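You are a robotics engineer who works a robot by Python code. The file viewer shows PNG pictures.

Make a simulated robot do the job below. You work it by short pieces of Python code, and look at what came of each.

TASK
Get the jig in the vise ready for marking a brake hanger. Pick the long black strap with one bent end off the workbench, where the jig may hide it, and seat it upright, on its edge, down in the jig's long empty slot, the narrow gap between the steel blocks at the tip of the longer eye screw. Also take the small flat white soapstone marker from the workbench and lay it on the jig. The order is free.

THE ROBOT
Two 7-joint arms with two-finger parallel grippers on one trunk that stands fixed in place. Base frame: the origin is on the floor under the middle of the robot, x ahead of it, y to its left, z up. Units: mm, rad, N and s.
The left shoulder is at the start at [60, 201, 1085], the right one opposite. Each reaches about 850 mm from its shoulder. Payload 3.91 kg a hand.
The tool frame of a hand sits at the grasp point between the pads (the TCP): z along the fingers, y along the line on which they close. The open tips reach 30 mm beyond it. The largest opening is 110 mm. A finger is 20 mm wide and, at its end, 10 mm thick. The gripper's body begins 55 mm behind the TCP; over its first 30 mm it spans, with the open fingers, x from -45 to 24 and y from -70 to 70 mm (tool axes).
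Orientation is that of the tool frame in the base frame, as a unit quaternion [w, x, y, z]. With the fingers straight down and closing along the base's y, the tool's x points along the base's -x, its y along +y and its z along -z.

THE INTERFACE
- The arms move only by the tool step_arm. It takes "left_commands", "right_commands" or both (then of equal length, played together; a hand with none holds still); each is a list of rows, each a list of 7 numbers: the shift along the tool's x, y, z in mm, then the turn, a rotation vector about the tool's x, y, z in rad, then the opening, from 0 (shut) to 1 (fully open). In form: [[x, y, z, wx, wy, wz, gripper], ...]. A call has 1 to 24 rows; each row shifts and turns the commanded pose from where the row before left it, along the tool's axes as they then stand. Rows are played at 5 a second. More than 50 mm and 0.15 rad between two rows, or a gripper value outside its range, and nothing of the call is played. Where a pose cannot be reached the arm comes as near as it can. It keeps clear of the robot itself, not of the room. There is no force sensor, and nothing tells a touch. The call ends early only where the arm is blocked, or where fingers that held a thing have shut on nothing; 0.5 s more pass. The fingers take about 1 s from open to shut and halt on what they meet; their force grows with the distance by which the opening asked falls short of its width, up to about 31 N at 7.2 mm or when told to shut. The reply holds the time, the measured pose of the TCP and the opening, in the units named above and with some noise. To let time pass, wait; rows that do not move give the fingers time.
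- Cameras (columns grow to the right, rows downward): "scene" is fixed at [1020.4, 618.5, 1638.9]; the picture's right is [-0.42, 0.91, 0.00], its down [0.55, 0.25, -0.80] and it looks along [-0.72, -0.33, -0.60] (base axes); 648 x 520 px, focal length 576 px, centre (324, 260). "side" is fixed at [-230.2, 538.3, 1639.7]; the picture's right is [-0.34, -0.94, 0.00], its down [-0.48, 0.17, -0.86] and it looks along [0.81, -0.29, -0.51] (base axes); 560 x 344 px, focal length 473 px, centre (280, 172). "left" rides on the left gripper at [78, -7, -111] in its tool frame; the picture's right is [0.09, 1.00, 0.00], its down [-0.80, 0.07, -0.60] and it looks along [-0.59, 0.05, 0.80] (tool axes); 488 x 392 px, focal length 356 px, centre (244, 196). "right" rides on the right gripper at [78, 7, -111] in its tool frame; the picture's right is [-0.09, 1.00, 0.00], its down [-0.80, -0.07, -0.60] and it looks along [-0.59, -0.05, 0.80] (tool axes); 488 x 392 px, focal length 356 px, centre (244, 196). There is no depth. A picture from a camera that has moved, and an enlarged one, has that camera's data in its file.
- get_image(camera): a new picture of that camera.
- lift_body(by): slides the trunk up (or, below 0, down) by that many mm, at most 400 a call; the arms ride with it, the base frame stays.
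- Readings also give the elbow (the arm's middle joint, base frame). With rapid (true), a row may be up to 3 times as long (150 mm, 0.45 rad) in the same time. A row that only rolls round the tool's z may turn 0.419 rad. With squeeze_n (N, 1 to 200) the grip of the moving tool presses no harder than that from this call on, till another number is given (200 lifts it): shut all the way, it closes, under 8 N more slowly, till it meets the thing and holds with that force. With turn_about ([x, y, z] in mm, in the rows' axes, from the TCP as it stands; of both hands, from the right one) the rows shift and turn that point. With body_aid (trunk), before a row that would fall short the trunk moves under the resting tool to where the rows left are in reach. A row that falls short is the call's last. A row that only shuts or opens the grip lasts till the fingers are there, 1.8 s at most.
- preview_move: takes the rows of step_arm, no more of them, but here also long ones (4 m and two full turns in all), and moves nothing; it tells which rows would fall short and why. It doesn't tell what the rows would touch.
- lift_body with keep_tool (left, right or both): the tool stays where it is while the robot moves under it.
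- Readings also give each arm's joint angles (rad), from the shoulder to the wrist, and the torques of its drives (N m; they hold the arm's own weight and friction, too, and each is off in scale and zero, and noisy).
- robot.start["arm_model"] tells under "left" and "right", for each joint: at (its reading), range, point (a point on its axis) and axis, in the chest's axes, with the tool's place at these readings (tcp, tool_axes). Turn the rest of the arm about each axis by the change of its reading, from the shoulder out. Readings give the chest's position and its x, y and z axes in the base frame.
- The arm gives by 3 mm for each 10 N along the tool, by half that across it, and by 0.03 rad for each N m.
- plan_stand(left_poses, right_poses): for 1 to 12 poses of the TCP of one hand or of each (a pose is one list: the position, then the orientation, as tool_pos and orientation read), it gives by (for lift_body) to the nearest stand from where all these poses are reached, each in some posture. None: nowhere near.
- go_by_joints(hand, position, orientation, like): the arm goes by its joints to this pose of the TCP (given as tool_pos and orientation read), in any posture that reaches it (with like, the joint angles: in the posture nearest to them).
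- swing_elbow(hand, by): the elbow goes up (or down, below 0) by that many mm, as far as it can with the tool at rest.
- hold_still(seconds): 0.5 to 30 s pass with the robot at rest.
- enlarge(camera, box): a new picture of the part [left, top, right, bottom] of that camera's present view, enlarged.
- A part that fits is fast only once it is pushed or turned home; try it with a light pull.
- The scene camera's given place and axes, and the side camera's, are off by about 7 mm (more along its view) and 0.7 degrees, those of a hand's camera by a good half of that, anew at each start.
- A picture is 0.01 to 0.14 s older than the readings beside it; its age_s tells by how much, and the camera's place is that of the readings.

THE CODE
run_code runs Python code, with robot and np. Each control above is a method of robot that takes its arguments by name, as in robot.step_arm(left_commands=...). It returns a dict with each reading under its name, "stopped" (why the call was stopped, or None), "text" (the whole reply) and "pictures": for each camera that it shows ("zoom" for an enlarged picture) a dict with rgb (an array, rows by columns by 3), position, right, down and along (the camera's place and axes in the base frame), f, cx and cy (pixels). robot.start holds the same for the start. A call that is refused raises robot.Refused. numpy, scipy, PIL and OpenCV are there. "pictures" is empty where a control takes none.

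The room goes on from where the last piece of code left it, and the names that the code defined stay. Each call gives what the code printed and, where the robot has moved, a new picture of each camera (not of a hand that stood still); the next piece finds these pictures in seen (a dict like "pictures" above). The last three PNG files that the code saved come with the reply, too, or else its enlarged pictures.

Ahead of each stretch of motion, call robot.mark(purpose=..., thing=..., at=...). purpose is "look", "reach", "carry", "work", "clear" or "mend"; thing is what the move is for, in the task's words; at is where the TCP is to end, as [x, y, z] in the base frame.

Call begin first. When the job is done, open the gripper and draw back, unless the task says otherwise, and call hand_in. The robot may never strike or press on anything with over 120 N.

Request:
begin()

```text
The code runs in /workdir/runs/start0.
time: 0.0
left_tool_pos: [276.0, 419.8, 1265.8]
left_orientation: [-0.001, 0.0, 1.0, -0.001]
left_width: 110.3
left_joint angles: [0.429, -0.202, 0.079, 1.426, -0.319, 1.782, -0.44]
left_joint torques: [-1.24, -4.88, 2.12, -6.02, 0.09, -0.15, 0.0]
left_elbow: [0.1, 288.0, 1404.6]
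right_tool_pos: [371.8, 63.4, 1265.9]
right_orientation: [-0.001, 0.001, 1.0, -0.002]
right_width: 109.8
right_joint angles: [-0.946, 0.562, -0.108, 1.056, -0.176, 1.789, 0.831]
right_joint torques: [-2.86, -10.21, 0.79, -7.54, 0.08, 0.08, 0.01]
right_elbow: [163.8, -162.4, 1402.3]
trunk travel left (down, up): [-529.0, 61.0]
chest position: [2.3, 2.4, 1084.3]
chest axes: [[1.0, 0.0, -0.001], [0.0, 1.0, -0.001], [0.001, 0.001, 1.0]]
at 0 s; pictures: scene, right, left, side
```

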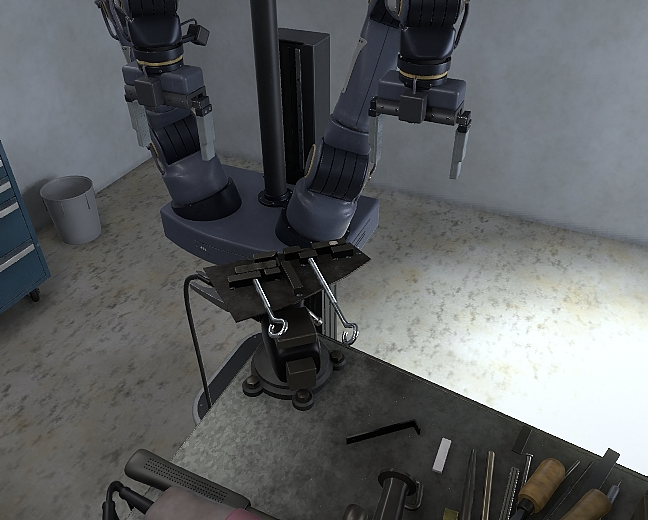

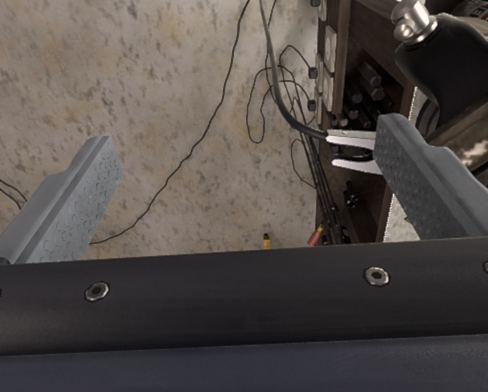

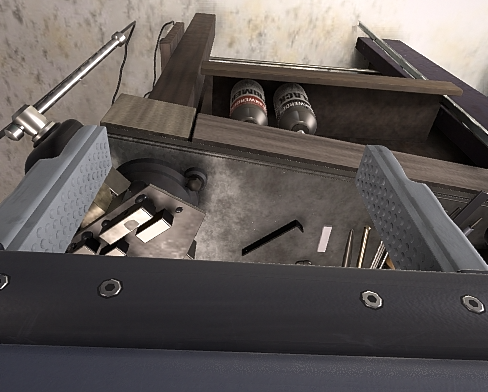

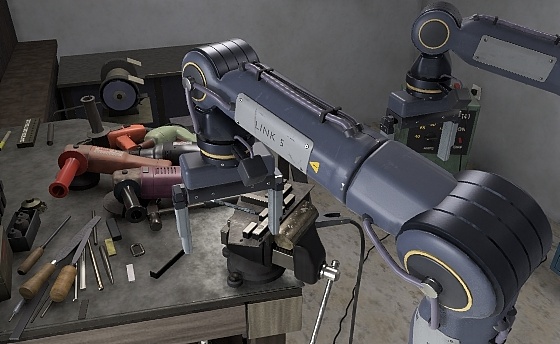

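```python
from PIL import Image
import json
def sv(p,name):
    Image.fromarray(np.asarray(p['rgb']).astype('uint8')).save(name)
Z={}
def zoom(cam,box,name):
    r=robot.enlarge(camera=cam,box=box); p=r['pictures']['zoom']; Z[name]=p; sv(p,name+'.png'); print(name,p['rgb'].shape,{k:v for k,v in p.items() if k!='rgb'}); return p
zoom('scene',[195,220,385,360],'s_jig')
zoom('scene',[330,400,480,490],'s_strap')
zoom('side',[190,170,330,290],'d_jig')
print(robot.start.keys())
print(robot.start['arm_model'])
for c,p in robot.start['pictures'].items(): print(c,{k:v for k,v in p.items() if k!='rgb'})
```

```text
s_jig (520, 648, 3) {'position': array([1020.4,  618.5, 1638.9]), 'right': array([-0.419,  0.908,  0.   ]), 'down': array([ 0.5486,  0.2531, -0.7969]), 'along': array([-0.7235, -0.3339, -0.6042]), 'f': 1964.7, 'cx': 440.0, 'cy': 157.7, 'age_s': 0.048}
s_strap (520, 648, 3) {'position': array([1020.4,  618.5, 1638.9]), 'right': array([-0.419,  0.908,  0.   ]), 'down': array([ 0.5486,  0.2531, -0.7969]), 'along': array([-0.7235, -0.3339, -0.6042]), 'f': 2488.7, 'cx': -25.9, 'cy': -539.2, 'age_s': 0.048}
d_jig (344, 560, 3) {'position': array([-230.2,  538.3, 1639.7]), 'right': array([-0.3415, -0.9399,  0.    ]), 'down': array([-0.4771,  0.1733, -0.8616]), 'along': array([ 0.8098, -0.2942, -0.5077]), 'f': 1354.7, 'cx': 337.3, 'cy': 5.7, 'age_s': 0.024}
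dict_keys(['stopped', 'text', 'time', 'left_tool_pos', 'left_orientation', 'left_width', 'left_joint angles', 'left_joint torques', 'left_elbow', 'right_tool_pos', 'right_orientation', 'right_width', 'right_joint angles', 'right_joint torques', 'right_elbow', 'trunk travel left (down, up)', 'chest position', 'chest axes', 'pictures', 'arm_model'])
{'left': {'at': [0.42935, -0.20281, 0.07854, 1.42558, -0.3194, 1.7825, -0.44035], 'range': [[-2.25147, 2.25147], [-1.46608, 2.05949], [-2.56563, 2.56563], [0.03491, 2.6529], [-2.86234, 2.86234], [-2.00713, 2.00713], [-3.00197, 3.00197]], 'point': [[59.1, 145.3, -150.8], [58.9, 200.3, 0.5], [40.2, 226.3, 96.7], [-3.3, 286.9, 321.2], [85.0, 328.5, 342.3], [272.6, 416.9, 387.2], [272.6, 416.9, 317.2]], 'axis': [[-0.001, 0.3419, 0.9397], [-0.416, 0.8544, -0.3113], [0.184, -0.2562, -0.949], [-0.3448, 0.8873, -0.3064], [-0.8842, -0.4166, -0.2114], [-0.4263, 0.9046, 0.0005], [-0.001, -0.001, 1.0]], 'slides': [False, False, False, False, False, False, False], 'tcp': [272.8, 417.1, 182.2], 'tool_axes': [[-1.0, 0.0, -0.001], [0.0, 1.0, 0.001], [0.001, 0.001, -1.0]]}, 'right': {'at': [-0.94579, 0.56112, -0.10856, 1.0568, -0.17575, 1.78844, 0.83008], 'range': [[-2.25147, 2.25147], [-1.46608, 2.05949], [-2.56563, 2.56563], [0.03491, 2.6529], [-2.86234, 2.86234], [-2.00713, 2.00713], [-3.00197, 3.00197]], 'point': [[59.1, -147.2, -151.1], [58.9, -202.5, 0.1], [90.4, -190.9, 95.8], [163.8, -163.9, 319.1], [229.5, -92.0, 340.8], [369.2, 60.9, 386.9], [369.3, 61.0, 316.9]], 'axis': [[0.001, 0.3439, -0.939], [-0.8112, 0.5495, 0.2004], [0.3104, 0.1141, 0.9437], [-0.7527, 0.6359, 0.1707], [0.6582, 0.7208, 0.2174], [-0.7384, 0.6743, 0.0], [0.001, 0.0012, -1.0]], 'slides': [False, False, False, False, False, False, False], 'tcp': [369.4, 61.2, 181.9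], 'tool_axes': [[-1.0, -0.0007, -0.001], [-0.0007, 1.0, 0.0012], [0.001, 0.0012, -1.0]]}}
scene {'position': array([1020.4,  618.5, 1638.9]), 'right': array([-0.419,  0.908,  0.   ]), 'down': array([ 0.5486,  0.2531, -0.7969]), 'along': array([-0.7235, -0.3339, -0.6042]), 'f': 576.1, 'cx': 324.0, 'cy': 260.0, 'age_s': 0.048}
right {'position': array([ 293.5,   71.3, 1377.3]), 'right': array([ 0.0868,  0.9962, -0.0022]), 'down': array([ 0.801 , -0.0685,  0.5948]), 'along': array([ 0.5923, -0.0533, -0.8039]), 'f': 356.5, 'cx': 244.0, 'cy': 196.0, 'age_s': 0.022}
left {'position': array([ 196.2,  411.9, 1376.9]), 'right': array([-8.590e-02,  9.963e-01, -9.000e-04]), 'down': array([0.802 , 0.0698, 0.5933]), 'along': array([ 0.5912,  0.0502, -0.805 ]), 'f': 356.5, 'cx': 244.0, 'cy': 196.0, 'age_s': 0.016}
side {'position': array([-230.2,  538.3, 1639.7]), 'right': array([-0.3415, -0.9399,  0.    ]), 'down': array([-0.4771,  0.1733, -0.8616]), 'along': array([ 0.8098, -0.2942, -0.5077]), 'f': 472.6, 'cx': 280.0, 'cy': 172.0, 'age_s': 0.024}
at 0 s; pictures: s_jig.png, s_strap.png, d_jig.png
```

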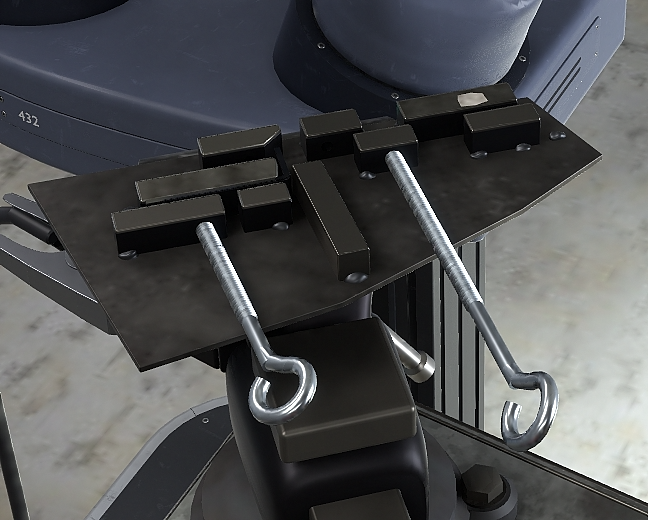

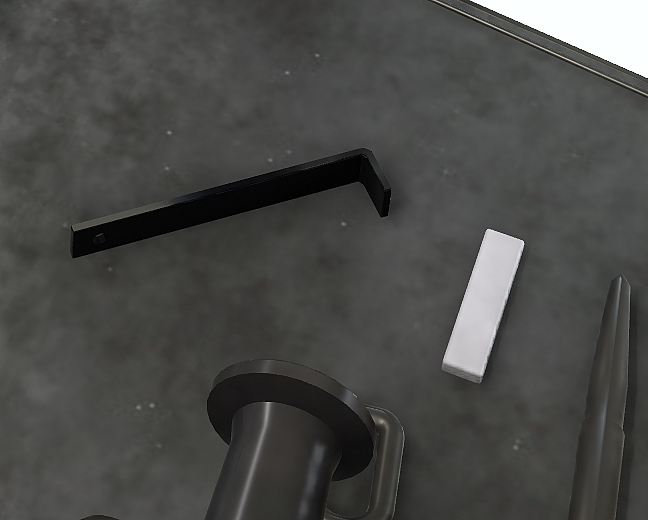

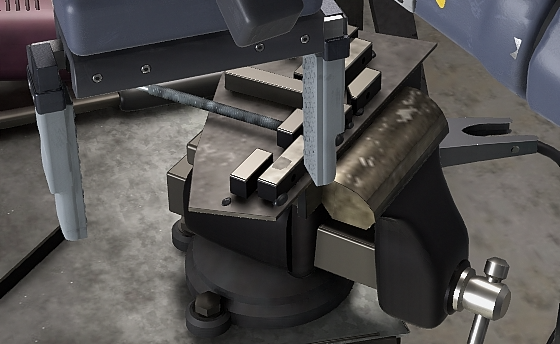

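```python
zoom('scene',[270,228,378,300],'s_jig2')
zoom('left',[70,170,210,270],'l_jig')
zoom('left',[230,200,350,280],'l_strap')
```

```text
s_jig2 (520, 648, 3) {'position': array([1020.4,  618.5, 1638.9]), 'right': array([-0.419,  0.908,  0.   ]), 'down': array([ 0.5486,  0.2531, -0.7969]), 'along': array([-0.7235, -0.3339, -0.6042]), 'f': 3456.5, 'cx': 324.0, 'cy': 236.0, 'age_s': 0.048}
l_jig (392, 488, 3) {'position': array([ 196.2,  411.9, 1376.9]), 'right': array([-8.590e-02,  9.963e-01, -9.000e-04]), 'down': array([0.802 , 0.0698, 0.5933]), 'along': array([ 0.5912,  0.0502, -0.805 ]), 'f': 1242.7, 'cx': 606.5, 'cy': 112.3, 'age_s': 0.016}
l_strap (392, 488, 3) {'position': array([ 196.2,  411.9, 1376.9]), 'right': array([-8.590e-02,  9.963e-01, -9.000e-04]), 'down': array([0.802 , 0.0698, 0.5933]), 'along': array([ 0.5912,  0.0502, -0.805 ]), 'f': 1449.8, 'cx': 56.9, 'cy': 17.1, 'age_s': 0.016}
at 0 s; pictures: s_jig2.png, l_jig.png, l_strap.png
```

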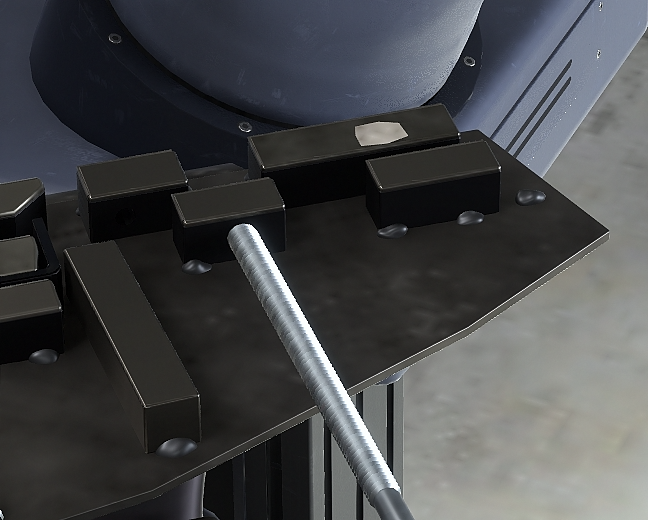

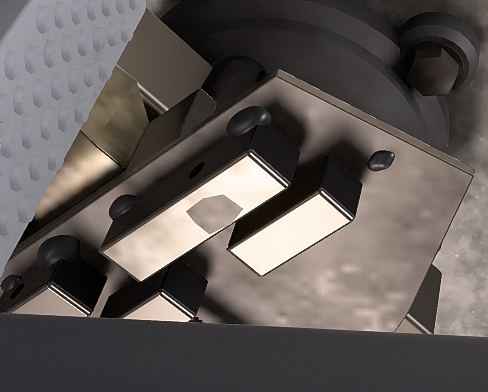

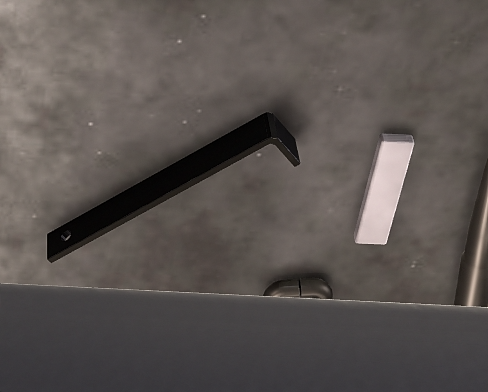

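```python
zoom('side',[115,235,205,295],'d_strap')
zoom('side',[218,190,308,250],'d_jig2')
zoom('scene',[205,240,313,326],'s_jig3')
```

```text
d_strap (344, 560, 3) {'position': array([-230.2,  538.3, 1639.7]), 'right': array([-0.3415, -0.9399,  0.    ]), 'down': array([-0.4771,  0.1733, -0.8616]), 'along': array([ 0.8098, -0.2942, -0.5077]), 'f': 2709.4, 'cx': 968.0, 'cy': -361.2, 'age_s': 0.024}
d_jig2 (344, 560, 3) {'position': array([-230.2,  538.3, 1639.7]), 'right': array([-0.3415, -0.9399,  0.    ]), 'down': array([-0.4771,  0.1733, -0.8616]), 'along': array([ 0.8098, -0.2942, -0.5077]), 'f': 2709.4, 'cx': 377.5, 'cy': -103.2, 'age_s': 0.024}
s_jig3 (520, 648, 3) {'position': array([1020.4,  618.5, 1638.9]), 'right': array([-0.419,  0.908,  0.   ]), 'down': array([ 0.5486,  0.2531, -0.7969]), 'along': array([-0.7235, -0.3339, -0.6042]), 'f': 3456.5, 'cx': 714.0, 'cy': 122.0, 'age_s': 0.048}
at 0 s; pictures: d_strap.png, d_jig2.png, s_jig3.png
```

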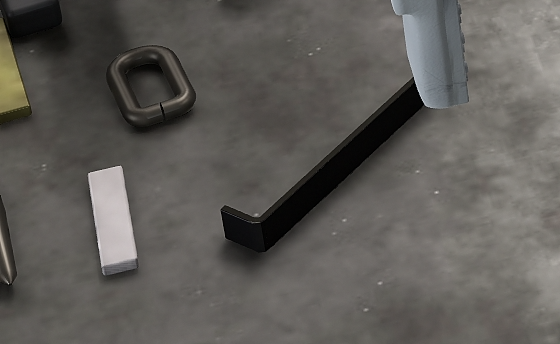

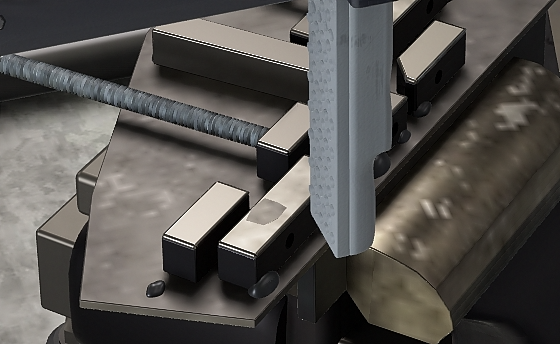

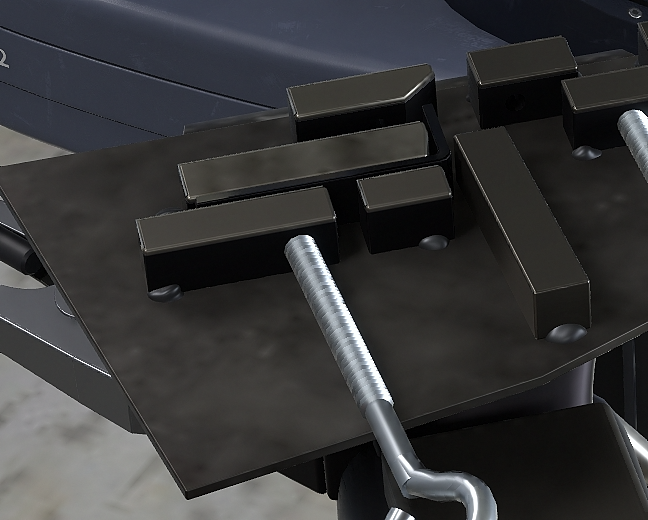

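```python
np.set_printoptions(precision=1,suppress=True,linewidth=150)
def ray(p,u,v):
    d=np.array(p['along'])+np.array(p['right'])*(u-p['cx'])/p['f']+np.array(p['down'])*(v-p['cy'])/p['f']
    return np.array(p['position'],float),d/np.linalg.norm(d)
def tri(*obs):
    A=np.zeros((3,3));b=np.zeros(3);R=[]
    for n,u,v in obs:
        o,d=ray(Z[n],u,v);M=np.eye(3)-np.outer(d,d);A+=M;b+=M@o;R.append((o,M))
    x=np.linalg.solve(A,b)
    return x,np.array([np.linalg.norm(M@(x-o)) for o,M in R])
def onz(n,u,v,z):
    o,d=ray(Z[n] if isinstance(n,str) else n,u,v);return o+d*(z-o[2])/d[2]
def proj(n,X):
    p=Z[n] if isinstance(n,str) else n;d=np.array(X)-p['position'];w=d@p['along'];return np.array([p['cx']+p['f']*(d@p['right'])/w,p['cy']+p['f']*(d@p['down'])/w])
F={'free top':[('s_strap',72,227),('l_strap',50,261)],
'free bot':[('s_strap',73,257),('l_strap',48,235)],
'bend top':[('s_strap',368,149),('l_strap',272,139),('d_strap',262,221)],
'tip top':[('s_strap',388,189),('l_strap',298,165),('d_strap',222,207)],
'bend bot':[('l_strap',268,112),('d_strap',264,251)],
'mk1':[('s_strap',487,229),('l_strap',381,141),('d_strap',137,259)],
'mk2':[('s_strap',524,241),('l_strap',414,142),('d_strap',102,265)],
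'mk3':[('s_strap',482,375),('l_strap',387,244),('d_strap',88,172)],
'mk4':[('s_strap',443,363),('l_strap',355,243),('d_strap',122,166)],
'B2 top near-left(+y,screw side)':[('s_jig2',500,166),('l_jig',354,219),('d_jig2',163,235)],
'B2 top (+y, slot side)':[('s_jig2',486,140),('l_jig',322,187),('d_jig2',195,246)],
'B2 top (-y, slot side)':[('s_jig2',366,160),('l_jig',227,249),('d_jig2',248,191)],
'B2 top (-y, screw side)':[('s_jig2',380,189),('l_jig',261,277),('d_jig2',217,182)],
'A2 top (+y, slot side)':[('s_jig2',459,132),('l_jig',290,186),('d_jig2',219,241)],
'A2 top (+y, far side)':[('s_jig2',443,103),('l_jig',250,150),('d_jig2',254,255)],
'A2 top (-y, slot side)':[('s_jig2',262,168),('l_jig',141,282)],
'A2 top (-y, far side)':[('s_jig2',248,136),('l_jig',100,251)],
'B1 top (+y, slot)':[('s_jig2',272,177),('l_jig',161,291)],
'A1 top (+y, far)':[('s_jig2',174,150),('l_jig',50,283)],
'plate c1':[('s_jig2',609,232),('l_jig',474,176),('d_jig2',80,301)],
'plate c2':[('s_jig2',478,129),('l_jig',277,75),('d_jig2',255,321)],
}
for k,o in F.items(): print(k,*tri(*o))
```

```text
free top [588.1 447.1 995.1] [4.4 4.4]
free bot [588.6 447.2 980.9] [5.3 5.3]
bend top [521.2 522.3 990.6] [2.7 7.8 5.9]
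tip top [533.  533.6 990.5] [2.1 7.6 6.5]
bend bot [558.5 527.  938.2] [0.9 0.9]
mk1 [527.4 564.4 980.9] [2.5 7.8 6.4]
mk2 [527.2 576.1 981.3] [2.3 7.3 6. ]
mk3 [577.8 577.1 981.9] [2.1 7.2 6.1]
mk4 [578.3 565.3 981.3] [2.2 7.7 6.4]
B2 top near-left(+y,screw side) [ 394.1  374.6 1150.7] [1.3 7.3 6.5]
B2 top (+y, slot side) [ 385.3  367.4 1150.6] [1.2 7.  6.2]
B2 top (-y, slot side) [ 405.4  344.4 1151.4] [1.2 7.8 6.7]
B2 top (-y, screw side) [ 414.1  351.8 1150.9] [1.4 8.  6.8]
A2 top (+y, slot side) [ 385.1  360.1 1150.9] [1.3 7.2 6.3]
A2 top (+y, far side) [ 375.4  352.  1150.8] [1.  7.3 6.6]
A2 top (-y, slot side) [ 419.4  320.5 1154.1] [4.7 4.7]
A2 top (-y, far side) [ 409.4  312.1 1154.5] [4.6 4.6]
B1 top (+y, slot) [ 422.1  324.7 1154.2] [4.4 4.4]
A1 top (+y, far) [ 421.4  298.2 1154.2] [4.6 4.6]
plate c1 [ 390.3  401.8 1136.3] [1.6 7.2 6.4]
plate c2 [ 363.6  356.1 1136.6] [1.6 7.7 6.5]
at 0 s; pictures: none, as the robot has not moved
```

```python
def zoom(cam,box,name,save=True):
    r=robot.enlarge(camera=cam,box=[int(b) for b in box]); p=r['pictures']['zoom']; p['cam']=cam
    p['read']={k:v for k,v in r.items() if k not in('pictures','text')}
    Z[name]=p
    if save: sv(p,name+'.png')
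    return p
for n in Z: Z[n]['cam']={'s':'scene','d':'side','l':'left'}[n[0]]
p=zoom('scene',[364,100,472,186],'s_lg')
print(p['read'])
zoom('side',[160,170,300,260],'d_lg')
zoom('scene',[115,80,223,166],'s_rg');
```

```text
{'stopped': None, '6.00 times; it has an f, cx and cy of its own': ''}
at 0 s; pictures: s_lg.png, d_lg.png, s_rg.png
```

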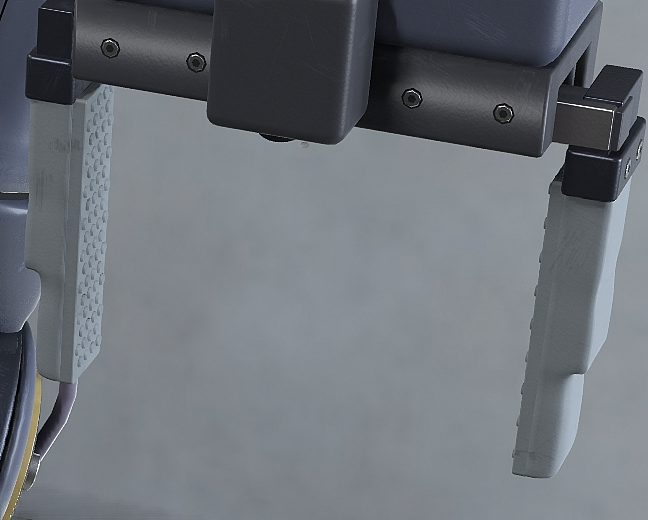

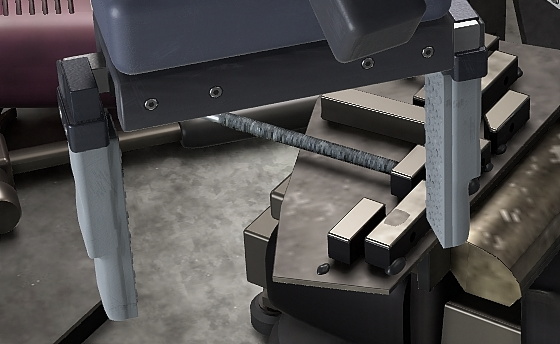

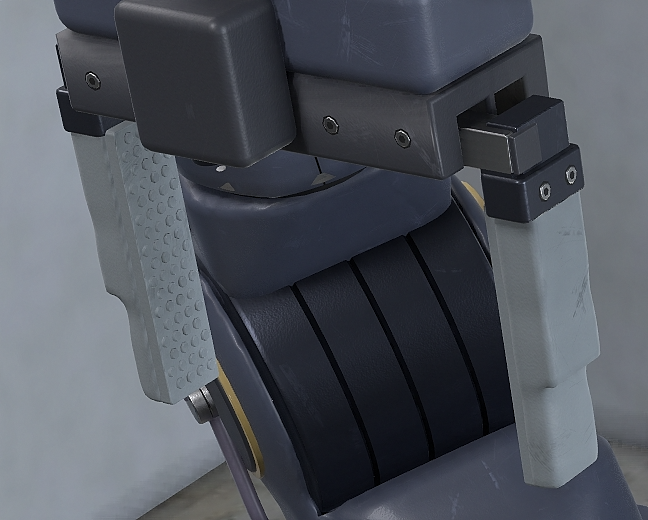

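```python
zoom('left',[40,110,140,190],'l_f1')
zoom('left',[335,130,435,210],'l_f2')
zoom('side',[375,100,475,170],'d_rg');
```

```text
at 0 s; pictures: l_f1.png, l_f2.png, d_rg.png
```

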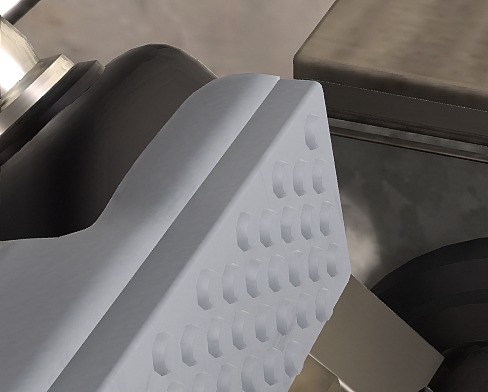

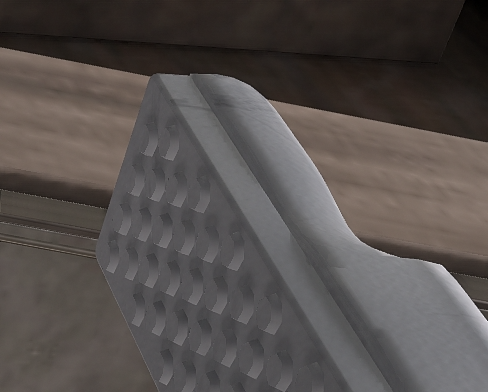

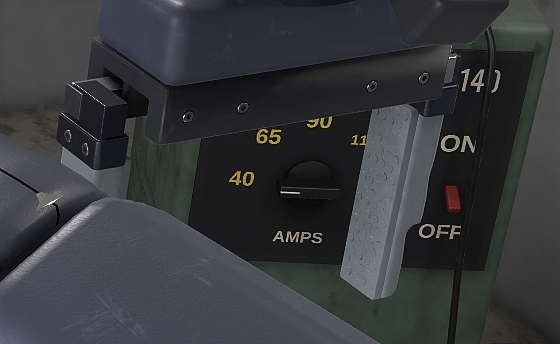

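```python
np.set_printoptions(precision=4,suppress=True,linewidth=150)
for i in range(3):
    r=robot.get_image(camera='left'); print(r['text']); print({k:v for k,v in r['pictures']['left'].items() if k!='rgb'})
print(robot.start['left_tool_pos'],robot.start['left_orientation'])
r=robot.preview_move(left_commands=[[0,0,0,0,0,0,1]]); print(r['text'])
from scipy.spatial.transform import Rotation as Rot
def q2R(q): return Rot.from_quat([q[1],q[2],q[3],q[0]]).as_matrix()
def R2q(R):
    q=Rot.from_matrix(R).as_quat(); return np.array([q[3],q[0],q[1],q[2]])
for h in('left','right'):
    R=q2R(robot.start[h+'_orientation']);t=np.array(robot.start[h+'_tool_pos']);p=robot.start['pictures'][h]
    print(h,R.T@(p['position']-t),R.T@p['right'],R.T@p['down'],R.T@p['along'])
    for sx in(1,-1):
        for sy in(1,-1):
            X=t+R@np.array([10*sx,55*sy,30])
            print(sx,sy,[(n,proj(n,X).round(0)) for n in (['s_lg','d_lg','l_f1','l_f2'] if h=='left' else ['s_rg','d_rg'])])
print([m for m in dir(robot) if not m.startswith('_')])
```

```text
taken
{'position': array([ 196.2,  411.9, 1376.9]), 'right': array([-0.0859,  0.9963, -0.0009]), 'down': array([0.802 , 0.0698, 0.5933]), 'along': array([ 0.5912,  0.0502, -0.805 ]), 'f': 356.5, 'cx': 244.0, 'cy': 196.0, 'age_s': 0.016}
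taken
{'position': array([ 196.2,  411.9, 1376.9]), 'right': array([-0.0859,  0.9963, -0.0009]), 'down': array([0.802 , 0.0698, 0.5933]), 'along': array([ 0.5912,  0.0502, -0.805 ]), 'f': 356.5, 'cx': 244.0, 'cy': 196.0, 'age_s': 0.016}
taken
{'position': array([ 196.2,  411.9, 1376.9]), 'right': array([-0.0859,  0.9963, -0.0009]), 'down': array([0.802 , 0.0698, 0.5933]), 'along': array([ 0.5912,  0.0502, -0.805 ]), 'f': 356.5, 'cx': 244.0, 'cy': 196.0, 'age_s': 0.016}
[276.0, 419.8, 1265.8] [-0.001, 0.0, 1.0, -0.001]
every row is in reach
left [  80.022    -8.122  -110.9242] [ 0.0859  0.9963 -0.0009] [-0.8008  0.0686 -0.595 ] [-0.5928  0.0518  0.8037]
1 1 [('s_lg', array([526., 430.])), ('d_lg', array([154., 297.])), ('l_f1', array([1620.,  162.])), ('l_f2', array([181.,  65.]))]
1 -1 [('s_lg', array([ 99., 341.])), ('d_lg', array([454., 230.])), ('l_f1', array([392.,  67.])), ('l_f2', array([-1048.,   -31.]))]
-1 1 [('s_lg', array([504., 467.])), ('d_lg', array([143., 263.])), ('l_f1', array([1559.,  344.])), ('l_f2', array([119., 247.]))]
-1 -1 [('s_lg', array([ 71., 375.])), ('d_lg', array([436., 199.])), ('l_f1', array([417., 262.])), ('l_f2', array([-1022.,   164.]))]
right [  78.5379    7.2978 -111.2736] [-0.0848  0.9964 -0.002 ] [-0.7999 -0.0693 -0.5961] [-0.594  -0.0489  0.8029]
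1 1 [('s_rg', array([559., 433.])), ('d_rg', array([121., 333.]))]
1 -1 [('s_rg', array([214., 353.])), ('d_rg', array([386., 281.]))]
-1 1 [('s_rg', array([515., 466.])), ('d_rg', array([ 91., 307.]))]
-1 -1 [('s_rg', array([165., 383.])), ('d_rg', array([352., 256.]))]
['Refused', 'start']
at 0 s; pictures: scene, side
```

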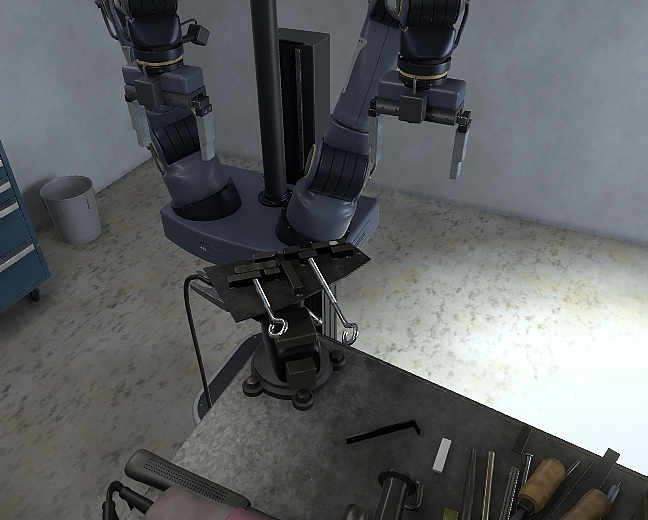

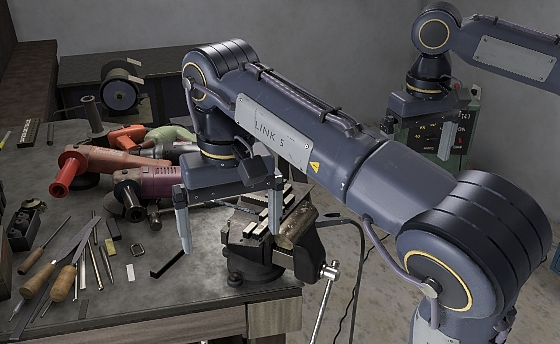

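```python
zoom('scene',[270,270,378,356],'s_eye')
zoom('scene',[340,10,500,190],'s_lbody')
zoom('side',[370,20,510,170],'d_rbody');
```

```text
at 0 s; pictures: s_eye.png, s_lbody.png, d_rbody.png
```

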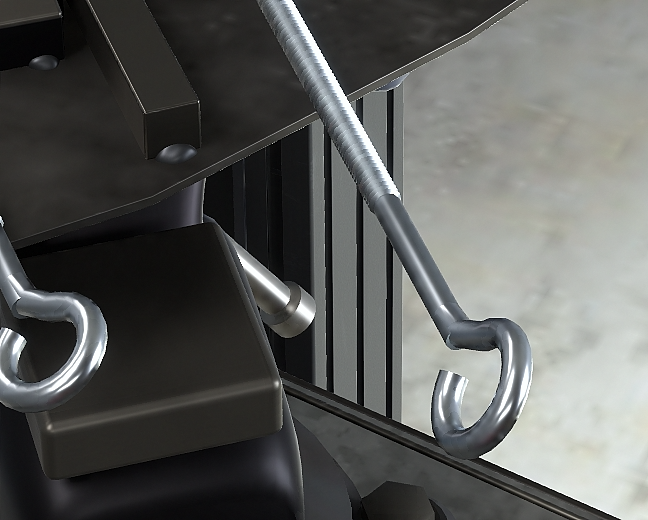

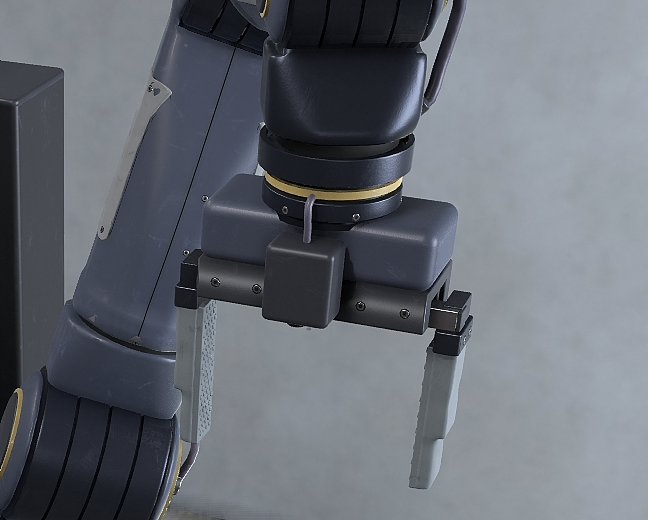

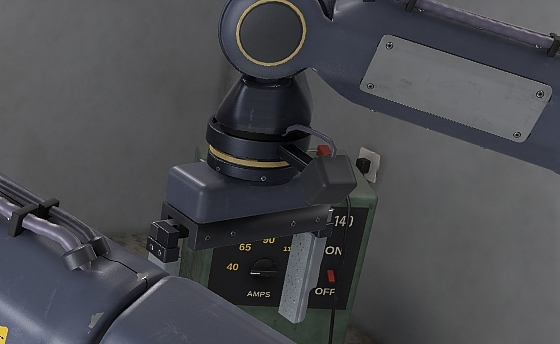

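```python
from scipy.optimize import least_squares
for c in('left','right'):
    Z[c+'0']=dict(robot.start['pictures'][c]);Z[c+'0']['cam']=c
for n in Z: Z[n].setdefault('shot',0)
def camR(p):
    M=np.stack([p['right'],p['down'],p['along']],1);u,s,vt=np.linalg.svd(M);return u@vt
def orth(M):
    u,s,vt=np.linalg.svd(M);return u@vt
HE={'left':(np.array([78,-7,-111.]),orth(np.array([[.0854,.9963,0],[-.8004,.0688,-.5955],[-.5934,.0508,.8033]]).T)),
    'right':(np.array([78,7,-111.]),orth(np.array([[-.0854,.9963,0],[-.8004,-.0688,-.5955],[-.5934,-.0508,.8033]]).T))}
POSE={}  # (hand,shot)-> list of (t,R) measurements
def pose_from_cam(h,p):
    R=camR(p)@HE[h][1].T; return np.array(p['position'])-R@HE[h][0],R
for h in('left','right'):
    POSE[(h,0)]=[(np.array(robot.start[h+'_tool_pos']),q2R(robot.start[h+'_orientation'])),pose_from_cam(h,robot.start['pictures'][h])]
    print(POSE[(h,0)][0][0],POSE[(h,0)][1][0])
OBS=[] # (pointname, frame, pic,u,v,sigma)
def add(name,frame,*obs,s=1.5):
    for n,u,v in obs: OBS.append((name,frame,n,u,v,s))
for k,o in F.items():
    if k in('bend bot',): continue
    add(k,'w',*o,s=3 if ('free' in k or 'bend' in k or 'tip' in k) else 1.5)
PRI={'p++':([9.7,55,29.8],.5),'p-+':([-9.7,55,29.8],.5),'p+-':([9.7,-55,29.8],.5),'p--':([-9.7,-55,29.8],.5)}
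add('p++','left',('l_f2',155,73),('d_lg',137,318),s=2)
add('p-+','left',('l_f2',96,255),('s_lg',512,474),s=2)
add('p+-','left',('l_f1',321,81),('s_lg',100,351),('d_lg',444,247),s=2)
add('p--','left',('l_f1',351,275),('s_lg',75,383),('d_lg',426,217),s=2)
add('p+-','right',('s_rg',218,375),('d_rg',375,300),('right0',108,136),s=2)
add('p--','right',('s_rg',172,405),('d_rg',340,276),('right0',122,174),s=2)
add('p-+','right',('s_rg',523,484),('right0',373,160),s=2)
add('p++','right',('right0',379,115),s=2)
add('f1','left',('d_lg',428,52));add('f2','left',('d_lg',368,64),('left0',109,288));add('f3','left',('d_lg',215,91),('left0',371,299));add('f4','left',('d_lg',151,104),('left0',472,303))
add('f1','right',('d_rg',423,78));add('f2','right',('d_rg',372,86),('right0',97,291));add('f3','right',('d_rg',242,108),('right0',376,276));add('f4','right',('d_rg',187,116))
for k,uv in zip('1234',[(110,47),(197,62),(412,98),(504,113)]): add('b'+k,'left',('s_lg',*uv))
for k,uv in zip('134',[(93,80),(330,125),(402,138)]): add('b'+k,'right',('s_rg',*uv))
CAMS=['scene','side','left','right']
S={'cam':{c:np.zeros(6) for c in CAMS},'pose':{},'pt':{}}
def getpose(S,key):
    t,R=POSE[key][0];d=S['pose'].get(key,np.zeros(6));return t+d[:3],Rot.from_rotvec(d[3:]/1000).as_matrix()@R
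def campose(S,p):
    c=p['cam'];d=S['cam'][c];dR=Rot.from_rotvec(d[3:]/1000).as_matrix()
    if c in HE:
        t,R=getpose(S,(c,p['shot']));return t+R@(HE[c][0]+HE[c][1]@d[:3]),R@HE[c][1]@dR
    R=camR(p);return np.array(p['position'])+R@d[:3],R@dR
def cal(n):
    p=dict(Z[n]);o,R=campose(S,p);p.update(position=o,right=R[:,0],down=R[:,1],along=R[:,2]);return p
EXTRA=[]
def BA(verbose=True):
    names=sorted({o[0] for o in OBS});keys=sorted(POSE)
    for nm in names:
        if nm in S['pt']: continue
        if nm in PRI: S['pt'][nm]=np.array(PRI[nm][0],float);continue
        A=np.eye(3)*1e-9;b=np.zeros(3)
        for o in OBS:
            if o[0]!=nm: continue
            oo,d=ray(cal(o[2]),o[3],o[4])
            if o[1]!='w':
                t,R=getpose(S,(o[1],Z[o[2]]['shot'] if o[1]=='left' else 0));oo=R.T@(oo-t);d=R.T@d
            M=np.eye(3)-np.outer(d,d);A+=M;b+=M@oo
        S['pt'][nm]=np.linalg.solve(A,b)
    x0=np.concatenate([S['cam'][c] for c in CAMS]+[S['pose'].get(k,np.zeros(6)) for k in keys]+[S['pt'][n] for n in names])
    def un(x):
        T={'cam':{c:x[6*i:6*i+6] for i,c in enumerate(CAMS)}};o=24
        T['pose']={k:x[o+6*i:o+6*i+6] for i,k in enumerate(keys)};o+=6*len(keys)
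        T['pt']={n:x[o+3*i:o+3*i+3] for i,n in enumerate(names)};return T
    pics=sorted({o[2] for o in OBS})
    def res(x):
        T=un(x);r=[];cache={};cp={}
        for n in pics:
            k=(Z[n]['cam'],Z[n]['shot'] if Z[n]['cam'] in HE else 0)
            if k not in cache: cache[k]=campose(T,Z[n])
            cp[n]=cache[k]
        gp={k:getpose(T,k) for k in keys}
        for nm,fr,n,u,v,s in OBS:
            X=T['pt'][nm];p=Z[n]
            if fr!='w':
                t,R=gp[(fr,p['shot'] if fr=='left' else 0)];X=t+R@X
            o,R=cp[n];c=R.T@(X-o);r+=[(p['cx']+p['f']*c[0]/c[2]-u)/s,(p['cy']+p['f']*c[1]/c[2]-v)/s]
        for c in CAMS:
            k=.55 if c in HE else 1; r+=list(T['cam'][c]/(k*np.array([4,4,8,8,8,8])))
        for k in keys:
            t,R=gp[k]
            for tm,Rm in POSE[k]:
                E=R@Rm.T; r+=list((t-tm)/.7)+list(np.array([E[2,1]-E[1,2],E[0,2]-E[2,0],E[1,0]-E[0,1]])/2/.0018)
        for nm,(m,s) in PRI.items():
            if nm in T['pt']: r+=list((T['pt'][nm]-m)/s)
        for e in EXTRA: r+=list(e(T['pt']))
        return np.array(r)
    sol=least_squares(res,x0,loss='soft_l1',f_scale=2,max_nfev=40);S.update(un(sol.x))
    C=np.linalg.pinv(sol.jac.T@sol.jac);S['sd']=un(np.sqrt(np.diag(C)))
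    r=sol.fun
    print('cost',sol.cost,len(r),len(x0))
    for i,o in enumerate(OBS):
        if np.hypot(r[2*i],r[2*i+1])>2.5: print('  big',o,r[2*i:2*i+2]*o[5])
    for c in CAMS: print(c,S['cam'][c],S['sd']['cam'][c])
    for k in keys: print(k,getpose(S,k)[0],S['pose'][k])
    if verbose:
        for n in names: print(n,S['pt'][n],S['sd']['pt'][n])
tops=[k for k in F if k[0] in 'AB']
EXTRA.append(lambda P:[(P[k][2]-P[tops[0]][2])/.5 for k in tops[1:]])
np.set_printoptions(precision=1,suppress=True,linewidth=150)
BA()
```

```text
[ 276.   419.8 1265.8] [ 273.896   418.8139 1265.6816]
[ 371.8   63.4 1265.9] [ 371.3602   63.9575 1266.224 ]
cost 26.60333434618064 255 132
scene [ 0.2  1.5  1.5  6.1 -2.8  7.1] [2.8 3.  2.2 3.5 3.1 1.8]
side [ 2.5 -2.5  4.3  4.8  3.7 -1.8] [1.6 2.  1.7 2.7 2.  2.2]
left [ 2.3 -3.1  2.4  0.2  5.1  8. ] [0.5 0.5 0.5 2.9 2.2 2.3]
right [-0.6 -0.   7.  -0.5  2.2 -1.3] [0.6 0.5 0.8 3.7 3.6 3.7]
('left', 0) [ 274.9  419.1 1265.7] [-1.1 -0.7 -0.1  0.6 -0.   0.2]
('right', 0) [ 371.6   63.9 1266.1] [-0.2  0.5  0.2  1.4 -0.2  0.2]
A1 top (+y, far) [ 418.7  298.8 1153.9] [0.8 0.7 0.7]
A2 top (+y, far side) [ 373.8  350.6 1153.9] [0.7 0.6 0.7]
A2 top (+y, slot side) [ 383.6  358.7 1153.9] [0.7 0.6 0.7]
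A2 top (-y, far side) [ 406.6  312.8 1154.2] [0.8 0.7 0.7]
A2 top (-y, slot side) [ 416.5  321.1 1153.9] [0.8 0.7 0.7]
B1 top (+y, slot) [ 419.2  325.3 1154. ] [0.8 0.7 0.7]
B2 top (+y, slot side) [ 383.7  365.9 1153.7] [0.8 0.6 0.7]
B2 top (-y, screw side) [ 412.6  350.2 1153.8] [0.8 0.7 0.7]
B2 top (-y, slot side) [ 403.9  342.9 1154.2] [0.7 0.6 0.7]
B2 top near-left(+y,screw side) [ 392.4  373.  1153.9] [0.8 0.7 0.6]
b1 [-21.9 -46.8 -63.6] [1.3 0.9 0.8]
b2 [-57.6 -14.7 -78.8] [0.3 0.6 0.5]
b3 [-22.9  24.7 -63.9] [1.3 0.8 0.8]
b4 [-23.2  45.5 -64.2] [1.3 0.7 0.8]
bend top [520.  518.9 994.9] [1.4 1.1 1.5]
f1 [ 23.1 -46.  -63. ] [1.6 1.  1.1]
f2 [ 23.3 -25.3 -63.1] [1.2 0.7 1. ]
f3 [ 23.5  25.2 -63.3] [0.7 0.4 0.6]
f4 [ 23.6  45.8 -63.3] [0.6 0.5 0.6]
free bot [585.6 446.8 981.4] [1.5 1.2 1.7]
free top [585.2 446.7 995.5] [1.5 1.2 1.7]
mk1 [526.3 560.6 985.4] [1.3 1.1 1.4]
mk2 [526.1 572.2 985.9] [1.3 1.1 1.4]
mk3 [576.5 573.  986.2] [1.3 1.1 1.5]
mk4 [577.  561.4 985.5] [1.3 1.1 1.5]
p++ [ 9.7 55.6 29.8] [0.3 0.4 0.4]
p+- [  9.8 -55.6  29.8] [0.3 0.4 0.4]
p-+ [-9.9 55.5 29.8] [0.3 0.4 0.4]
p-- [ -9.6 -55.5  29.7] [0.3 0.4 0.4]
plate c1 [ 388.7  399.9 1139.7] [0.8 0.7 0.7]
plate c2 [ 362.2  354.8 1140. ] [0.7 0.6 0.7]
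tip top [531.7 530.  994.9] [1.4 1.1 1.5]
at 0 s; pictures: none, as the robot has not moved
```

```python
P=S['pt']
u=P['A2 top (+y, slot side)']-P['A2 top (-y, slot side)']+P['A2 top (+y, far side)']-P['A2 top (-y, far side)'];u[2]=0;u/=np.linalg.norm(u)
nn=np.array([u[1],-u[0],0]);O=P['B2 top (+y, slot side)'].copy();zt=O[2]=1153.95
print(u*1000,np.degrees(np.arctan2(u[1],u[0])),nn*1000)
def J(X): d=X-O;return np.array([d@u,d@nn,d[2]])
for k in tops+['plate c1','plate c2']: print(k,J(P[k]))
c=cal('s_jig2')
for k,uv in {'A1':[(77,167),(174,150),(187,180),(91,198)],'B1':[(172,195),(272,177),(285,205),(185,224)],'C':[(65,249),(114,240),(199,395),(144,406)]}.items():
    print(k,[J(onz(c,*x,zt)) for x in uv])
print('bead',J(onz(c,531,197,1141.5)),J(onz(c,516,199,1141)),J(onz(c,546,197,1141)), J(onz(cal('l_jig'),381,160,1141.5)))
print('beads',[J(onz(c,*x,1141)) for x in [(470,218),(392,232),(196,266)]])
print('plate',[J(onz(c,*x,1139.9)) for x in [(609,232),(466,329),(160,485)]])
print('screw',[J(onz(c,*x,1147)) for x in [(242,235),(385,495)]])
c=cal('s_eye');eye=[onz(c,*x,1147) for x in [(455,330),(485,390),(465,458),(533,375)]]
print('eye',eye,[J(e) for e in eye])
a,b=P['free top'],P['bend top'];us=b-a;L=np.linalg.norm(us);us[2]=0;us/=np.linalg.norm(us);print(L,np.degrees(np.arctan2(us[1],us[0])))
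ns=np.array([us[1],-us[0],0]);g=a+us*57
print(g,[((e-g)@us,(e-g)@ns) for e in eye])
print('tip',(P['tip top']-a)@us,(P['tip top']-a)@ns)
import cv2
def ortho(n,O,u,v,ur,vr,s=6,gamma=1):
    c=cal(n);U,V=np.meshgrid(np.arange(ur[0],ur[1],1/s),np.arange(vr[0],vr[1],1/s))
    X=O+U[...,None]*u+V[...,None]*v-c['position'];w=X@c['along']
    mx=c['cx']+c['f']*(X@c['right'])/w;my=c['cy']+c['f']*(X@c['down'])/w
    im=cv2.remap(np.asarray(c['rgb']).astype('uint8'),mx.astype('f4'),my.astype('f4'),cv2.INTER_CUBIC)
    im=(255*(im/255.)**gamma).astype('uint8')
    for x in range(int(np.ceil(ur[0]/10))*10,int(ur[1]),10):
        X=int((x-ur[0])*s);cv2.line(im,(X,0),(X,8),(255,255,0),1);cv2.putText(im,str(x),(X-10,20),0,.35,(255,255,0))
    for y in range(int(np.ceil(vr[0]/10))*10,int(vr[1]),10):
        Y=int((y-vr[0])*s);cv2.line(im,(0,Y),(8,Y),(255,255,0),1);cv2.putText(im,str(y),(10,Y+4),0,.35,(255,255,0))
    return im
Image.fromarray(ortho('s_jig',O,u,nn,(-200,40),(-40,170),s=4,gamma=.6)).save('o1.png')
Image.fromarray(np.vstack([ortho(n,a,us,ns,(-10,115),(-20,25),s=7,gamma=.5) for n in('s_strap','l_strap','d_strap')])).save('o2.png')
```

```text
[-657.2  753.7    0. ] 131.08500411132204 [753.7 657.2   0. ]
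B2 top near-left(+y,screw side) [-0.4 11.3 -0. ]
B2 top (+y, slot side) [ 0.   0.  -0.2]
B2 top (-y, slot side) [-30.6   0.1   0.2]
B2 top (-y, screw side) [-30.8  11.5  -0.2]
A2 top (+y, slot side) [-5.4 -4.8 -0. ]
A2 top (+y, far side) [ -5.1 -17.5  -0.1]
A2 top (-y, slot side) [-55.4  -4.7  -0. ]
A2 top (-y, far side) [-55.1 -17.6   0.3]
B1 top (+y, slot) [-54.    0.1   0.1]
A1 top (+y, far) [-73.5 -17.7  -0. ]
plate c1 [ 22.3  26.1 -14.2]
plate c2 [  5.8 -23.5 -13.9]
A1 [array([-97.6, -17.8,   0. ]), array([-73.6, -17.8,   0. ]), array([-73.7,  -5. ,   0. ]), array([-97.3,  -4.6,   0. ])]
B1 [array([-78.6,  -0.1,   0. ]), array([-54. ,  -0.2,   0. ]), array([-54.1,  11.6,   0. ]), array([-78.6,  11.9,   0. ])]
C [array([-107.7,   13.2,    0. ]), array([-96. ,  13.2,   0. ]), array([-91.5,  73.8,   0. ]), array([-104.,   74.,    0.])]
bead [  8.3   9.5 -12.5] [  4.8   8.6 -13. ] [ 12.1   9.9 -13. ] [  8.7   8.3 -12.5]
beads [array([ -8.3,  12.7, -13. ]), array([-27.9,  12.6, -13. ]), array([-76.3,  11.9, -13. ])]
plate [array([ 22.3,  26.4, -14. ]), array([-22.3,  52. , -14. ]), array([-103.6,   84.7,  -14. ])]
screw [array([-64.6,  11. ,  -7. ]), array([-59.9, 110. ,  -7. ])]
eye [array([ 536.8,  422.4, 1147. ]), array([ 550.5,  434.7, 1147. ]), array([ 569.7,  438.4, 1147. ]), array([ 542.5,  441.9, 1147. ])] [array([-58.1, 152.6,  -7. ]), array([-57.8, 171. ,  -7. ]), array([-67.6, 187.9,  -7. ]), array([-47.1, 169.7,  -7. ])]
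97.32052235612655 132.07132467075388
[547.  489.  995.5] [(np.float64(-42.642057009113266), np.float64(-52.155647354823934)), (np.float64(-42.647815399399555), np.float64(-33.72869717809442)), (np.float64(-52.77925076764136), np.float64(-16.967090604951593)), (np.float64(-31.95636019076999), np.float64(-34.82312360838499))]
tip 97.72070793692582 16.147347676119196
at 0 s; pictures: o1.png, o2.png
```

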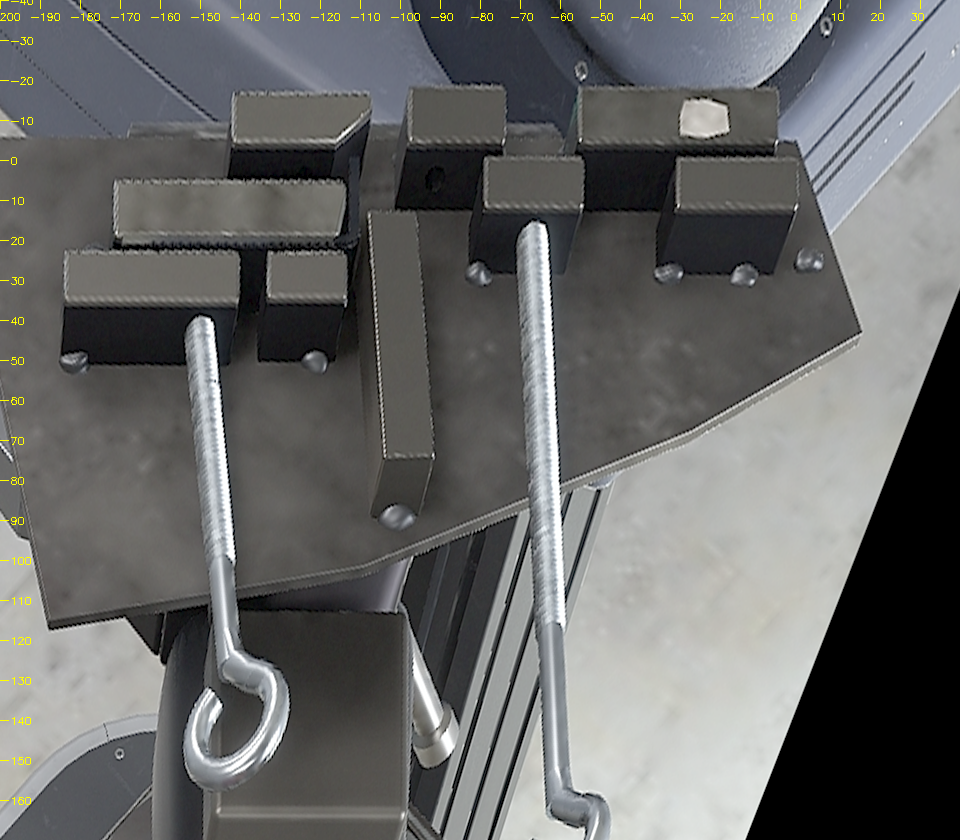

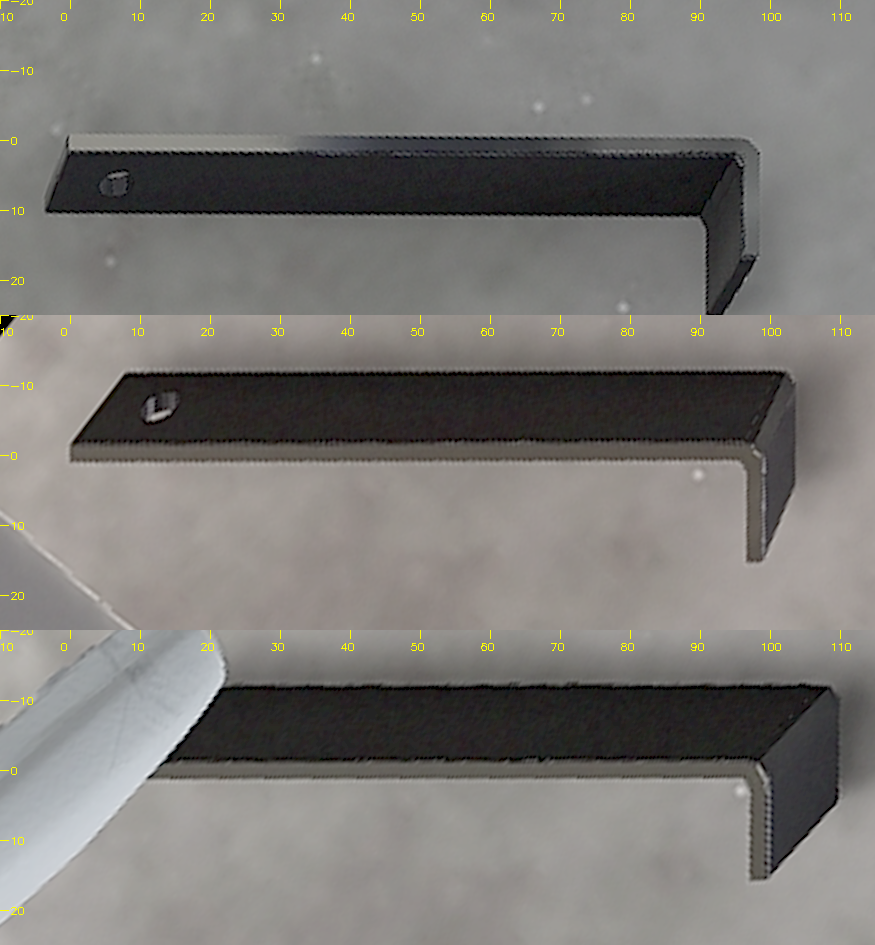

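```python
def Rdown(deg):
    a=np.radians(deg);x=np.array([np.cos(a),np.sin(a),0]);z=np.array([0,0,-1.]);return np.stack([x,np.cross(z,x),z],1)
CMD={'t':np.array([275.0,419.3,1265.8]),'R':Rdown(180),'g':1.0}
def bez(C,s):
    C=[np.array(c,float) for c in C]
    while len(C)>1: C=[(1-s)*a+s*b for a,b in zip(C[:-1],C[1:])]
    return C[0]
def sm(x): x=np.clip(x,0,1);return x*x*(3-2*x)
def path(ctrl,R1,g1,n,rot=(0,.85),gr=(0,.7),start=None):
    st=start or CMD;C=[st['t']]+list(ctrl);ss=np.linspace(0,1,400);pts=np.array([bez(C,s) for s in ss])
    L=np.r_[0,np.cumsum(np.linalg.norm(np.diff(pts,axis=0),axis=1))];rv=Rot.from_matrix(R1@st['R'].T).as_rotvec();out=[]
    for i in range(1,n+1):
        x=i/n;s=np.interp(sm(x)*L[-1],L,ss) if L[-1]>0 else 1
        out.append({'t':bez(C,s),'R':Rot.from_rotvec(rv*sm((x-rot[0])/(rot[1]-rot[0]))).as_matrix()@st['R'],'g':st['g']+(g1-st['g'])*np.clip((x-gr[0])/(gr[1]-gr[0]),0,1)})
    return out
def rows(W):
    c=CMD;o=[]
    for w in W:
        o.append([float(v) for v in list(c['R'].T@(w['t']-c['t']))+list(Rot.from_matrix(c['R'].T@w['R']).as_rotvec())+[w['g']]]);c=w
    return o
SHOT=[0];LAST={}
def go(W,**kw):
    r=robot.step_arm(left_commands=rows(W),**kw);CMD.update(W[-1]);SHOT[0]+=1;LAST['r']=r
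    POSEALL[SHOT[0]]=[(np.array(r['left_tool_pos']),q2R(r['left_orientation']))]
    CMDS[SHOT[0]]=dict(CMD)
    print('stopped',r['stopped'],'time',r['time'],'cmd',CMD['t'],'read',r['left_tool_pos'],'rot err mrad',1000*Rot.from_matrix(q2R(r['left_orientation'])@CMD['R'].T).as_rotvec(),'w',r['left_width'],'elbow',r['left_elbow'],'tq',r['left_joint torques'],'chest',r['chest position'])
    return r
POSEALL={};CMDS={}
def JW(x): return O+x[0]*u+x[1]*nn+np.array([0,0,x[2]])
obst=[JW([-64.6+4.7*(n_-11)/99,n_,-3]) for n_ in np.arange(11,155,4)]
ec=np.array([550.5,434.7,1147]);rs=np.random.RandomState(0);v_=rs.randn(400,3);obst+=list(ec+20*v_/np.linalg.norm(v_,axis=1)[:,None])
obst+=[JW([a_,b_,0]) for a_ in np.arange(-190,23,6) for b_ in np.arange(-25,110,6) if b_<40-.45*a_]
obst=np.array(obst)
def clear(w):
    X=(obst-w['t'])@w['R'];h=w['g']*55+14
    def box(lo,hi): return np.linalg.norm(np.maximum(0,np.maximum(np.array(lo)-X,X-np.array(hi))),axis=1).min()
    cyl=np.hypot(np.maximum(0,np.hypot(X[:,0],X[:,1])-42),np.maximum(0,X[:,2]+105)).min()
    return np.array([box([-10,-h,-55],[10,h,30]),box([-30,-70,-110],[30,70,-55]),box([-47,-20,-105],[0,20,-55]),cyl,box([30,-30,-140],[100,20,-95])])
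g=a+us*79
W=path([(410,515,1270),(522,535,1215),(g[0],g[1],1052)],Rdown(132.1),.22,15)
for w,r_ in zip(W,rows(W)): print(w['t'],clear(w),np.linalg.norm(r_[:3]).round(1),np.linalg.norm(r_[3:6]).round(3))
print(clear({'t':np.array([g[0],g[1],1019]),'R':Rdown(132.1),'g':.22}))
print(robot.preview_move(left_commands=rows(W))['text'])
```

```text
[ 279.2  422.3 1265.9] [103.6 172.5 172.9 222.8 232.9] 5.1 0.015
[ 291.1  430.4 1266. ] [ 98.3 170.5 172.4 222.2 229.8] 14.4 0.041
[ 309.8  442.6 1265.5] [ 92.6 167.9 170.9 221.1 225.9] 22.3 0.062
[ 334.3  457.5 1263.5] [ 89.7 165.2 167.8 218.2 222.2] 28.7 0.078
[ 363.5  473.6 1258.7] [ 84.8 160.2 165.3 213.  216.6] 33.7 0.09
[ 396.1  489.3 1249.6] [ 79.3 151.4 163.8 206.2 207.1] 37.3 0.096
[ 430.   502.8 1234.6] [ 85.  140.7 149.5 195.4 197.3] 39.4 0.098
[ 462.   512.4 1212.4] [ 92.3 126.6 119.1 166.5 187.2] 40.1 0.095
[ 488.7  517.2 1183.9] [ 69.8  95.3  86.2 134.6 164.8] 39.4 0.087
[ 508.1  517.8 1152. ] [ 57.5  63.   53.4 101.6 134.3] 37.3 0.075
[ 520.3  515.5 1120.7] [ 49.4  36.7  25.8  70.4 108.9] 33.7 0.057
[ 527.1  512.  1093. ] [43.4 22.8 10.2 44.1 90.8] 28.7 0.035
[ 530.5  508.7 1071.2] [42.5 18.3  6.  25.5 80.3] 22.3 0.008
[ 531.9  506.2 1057. ] [46.2 15.6  3.3 15.5 75.8] 14.4 0.0
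[ 532.2  505.3 1052. ] [48.4 14.7  2.4 12.5 74.8] 5.1 0.0
[72.3 19.1 12.3 11.  74.8]
every row is in reach
at 0 s; pictures: scene, side
```

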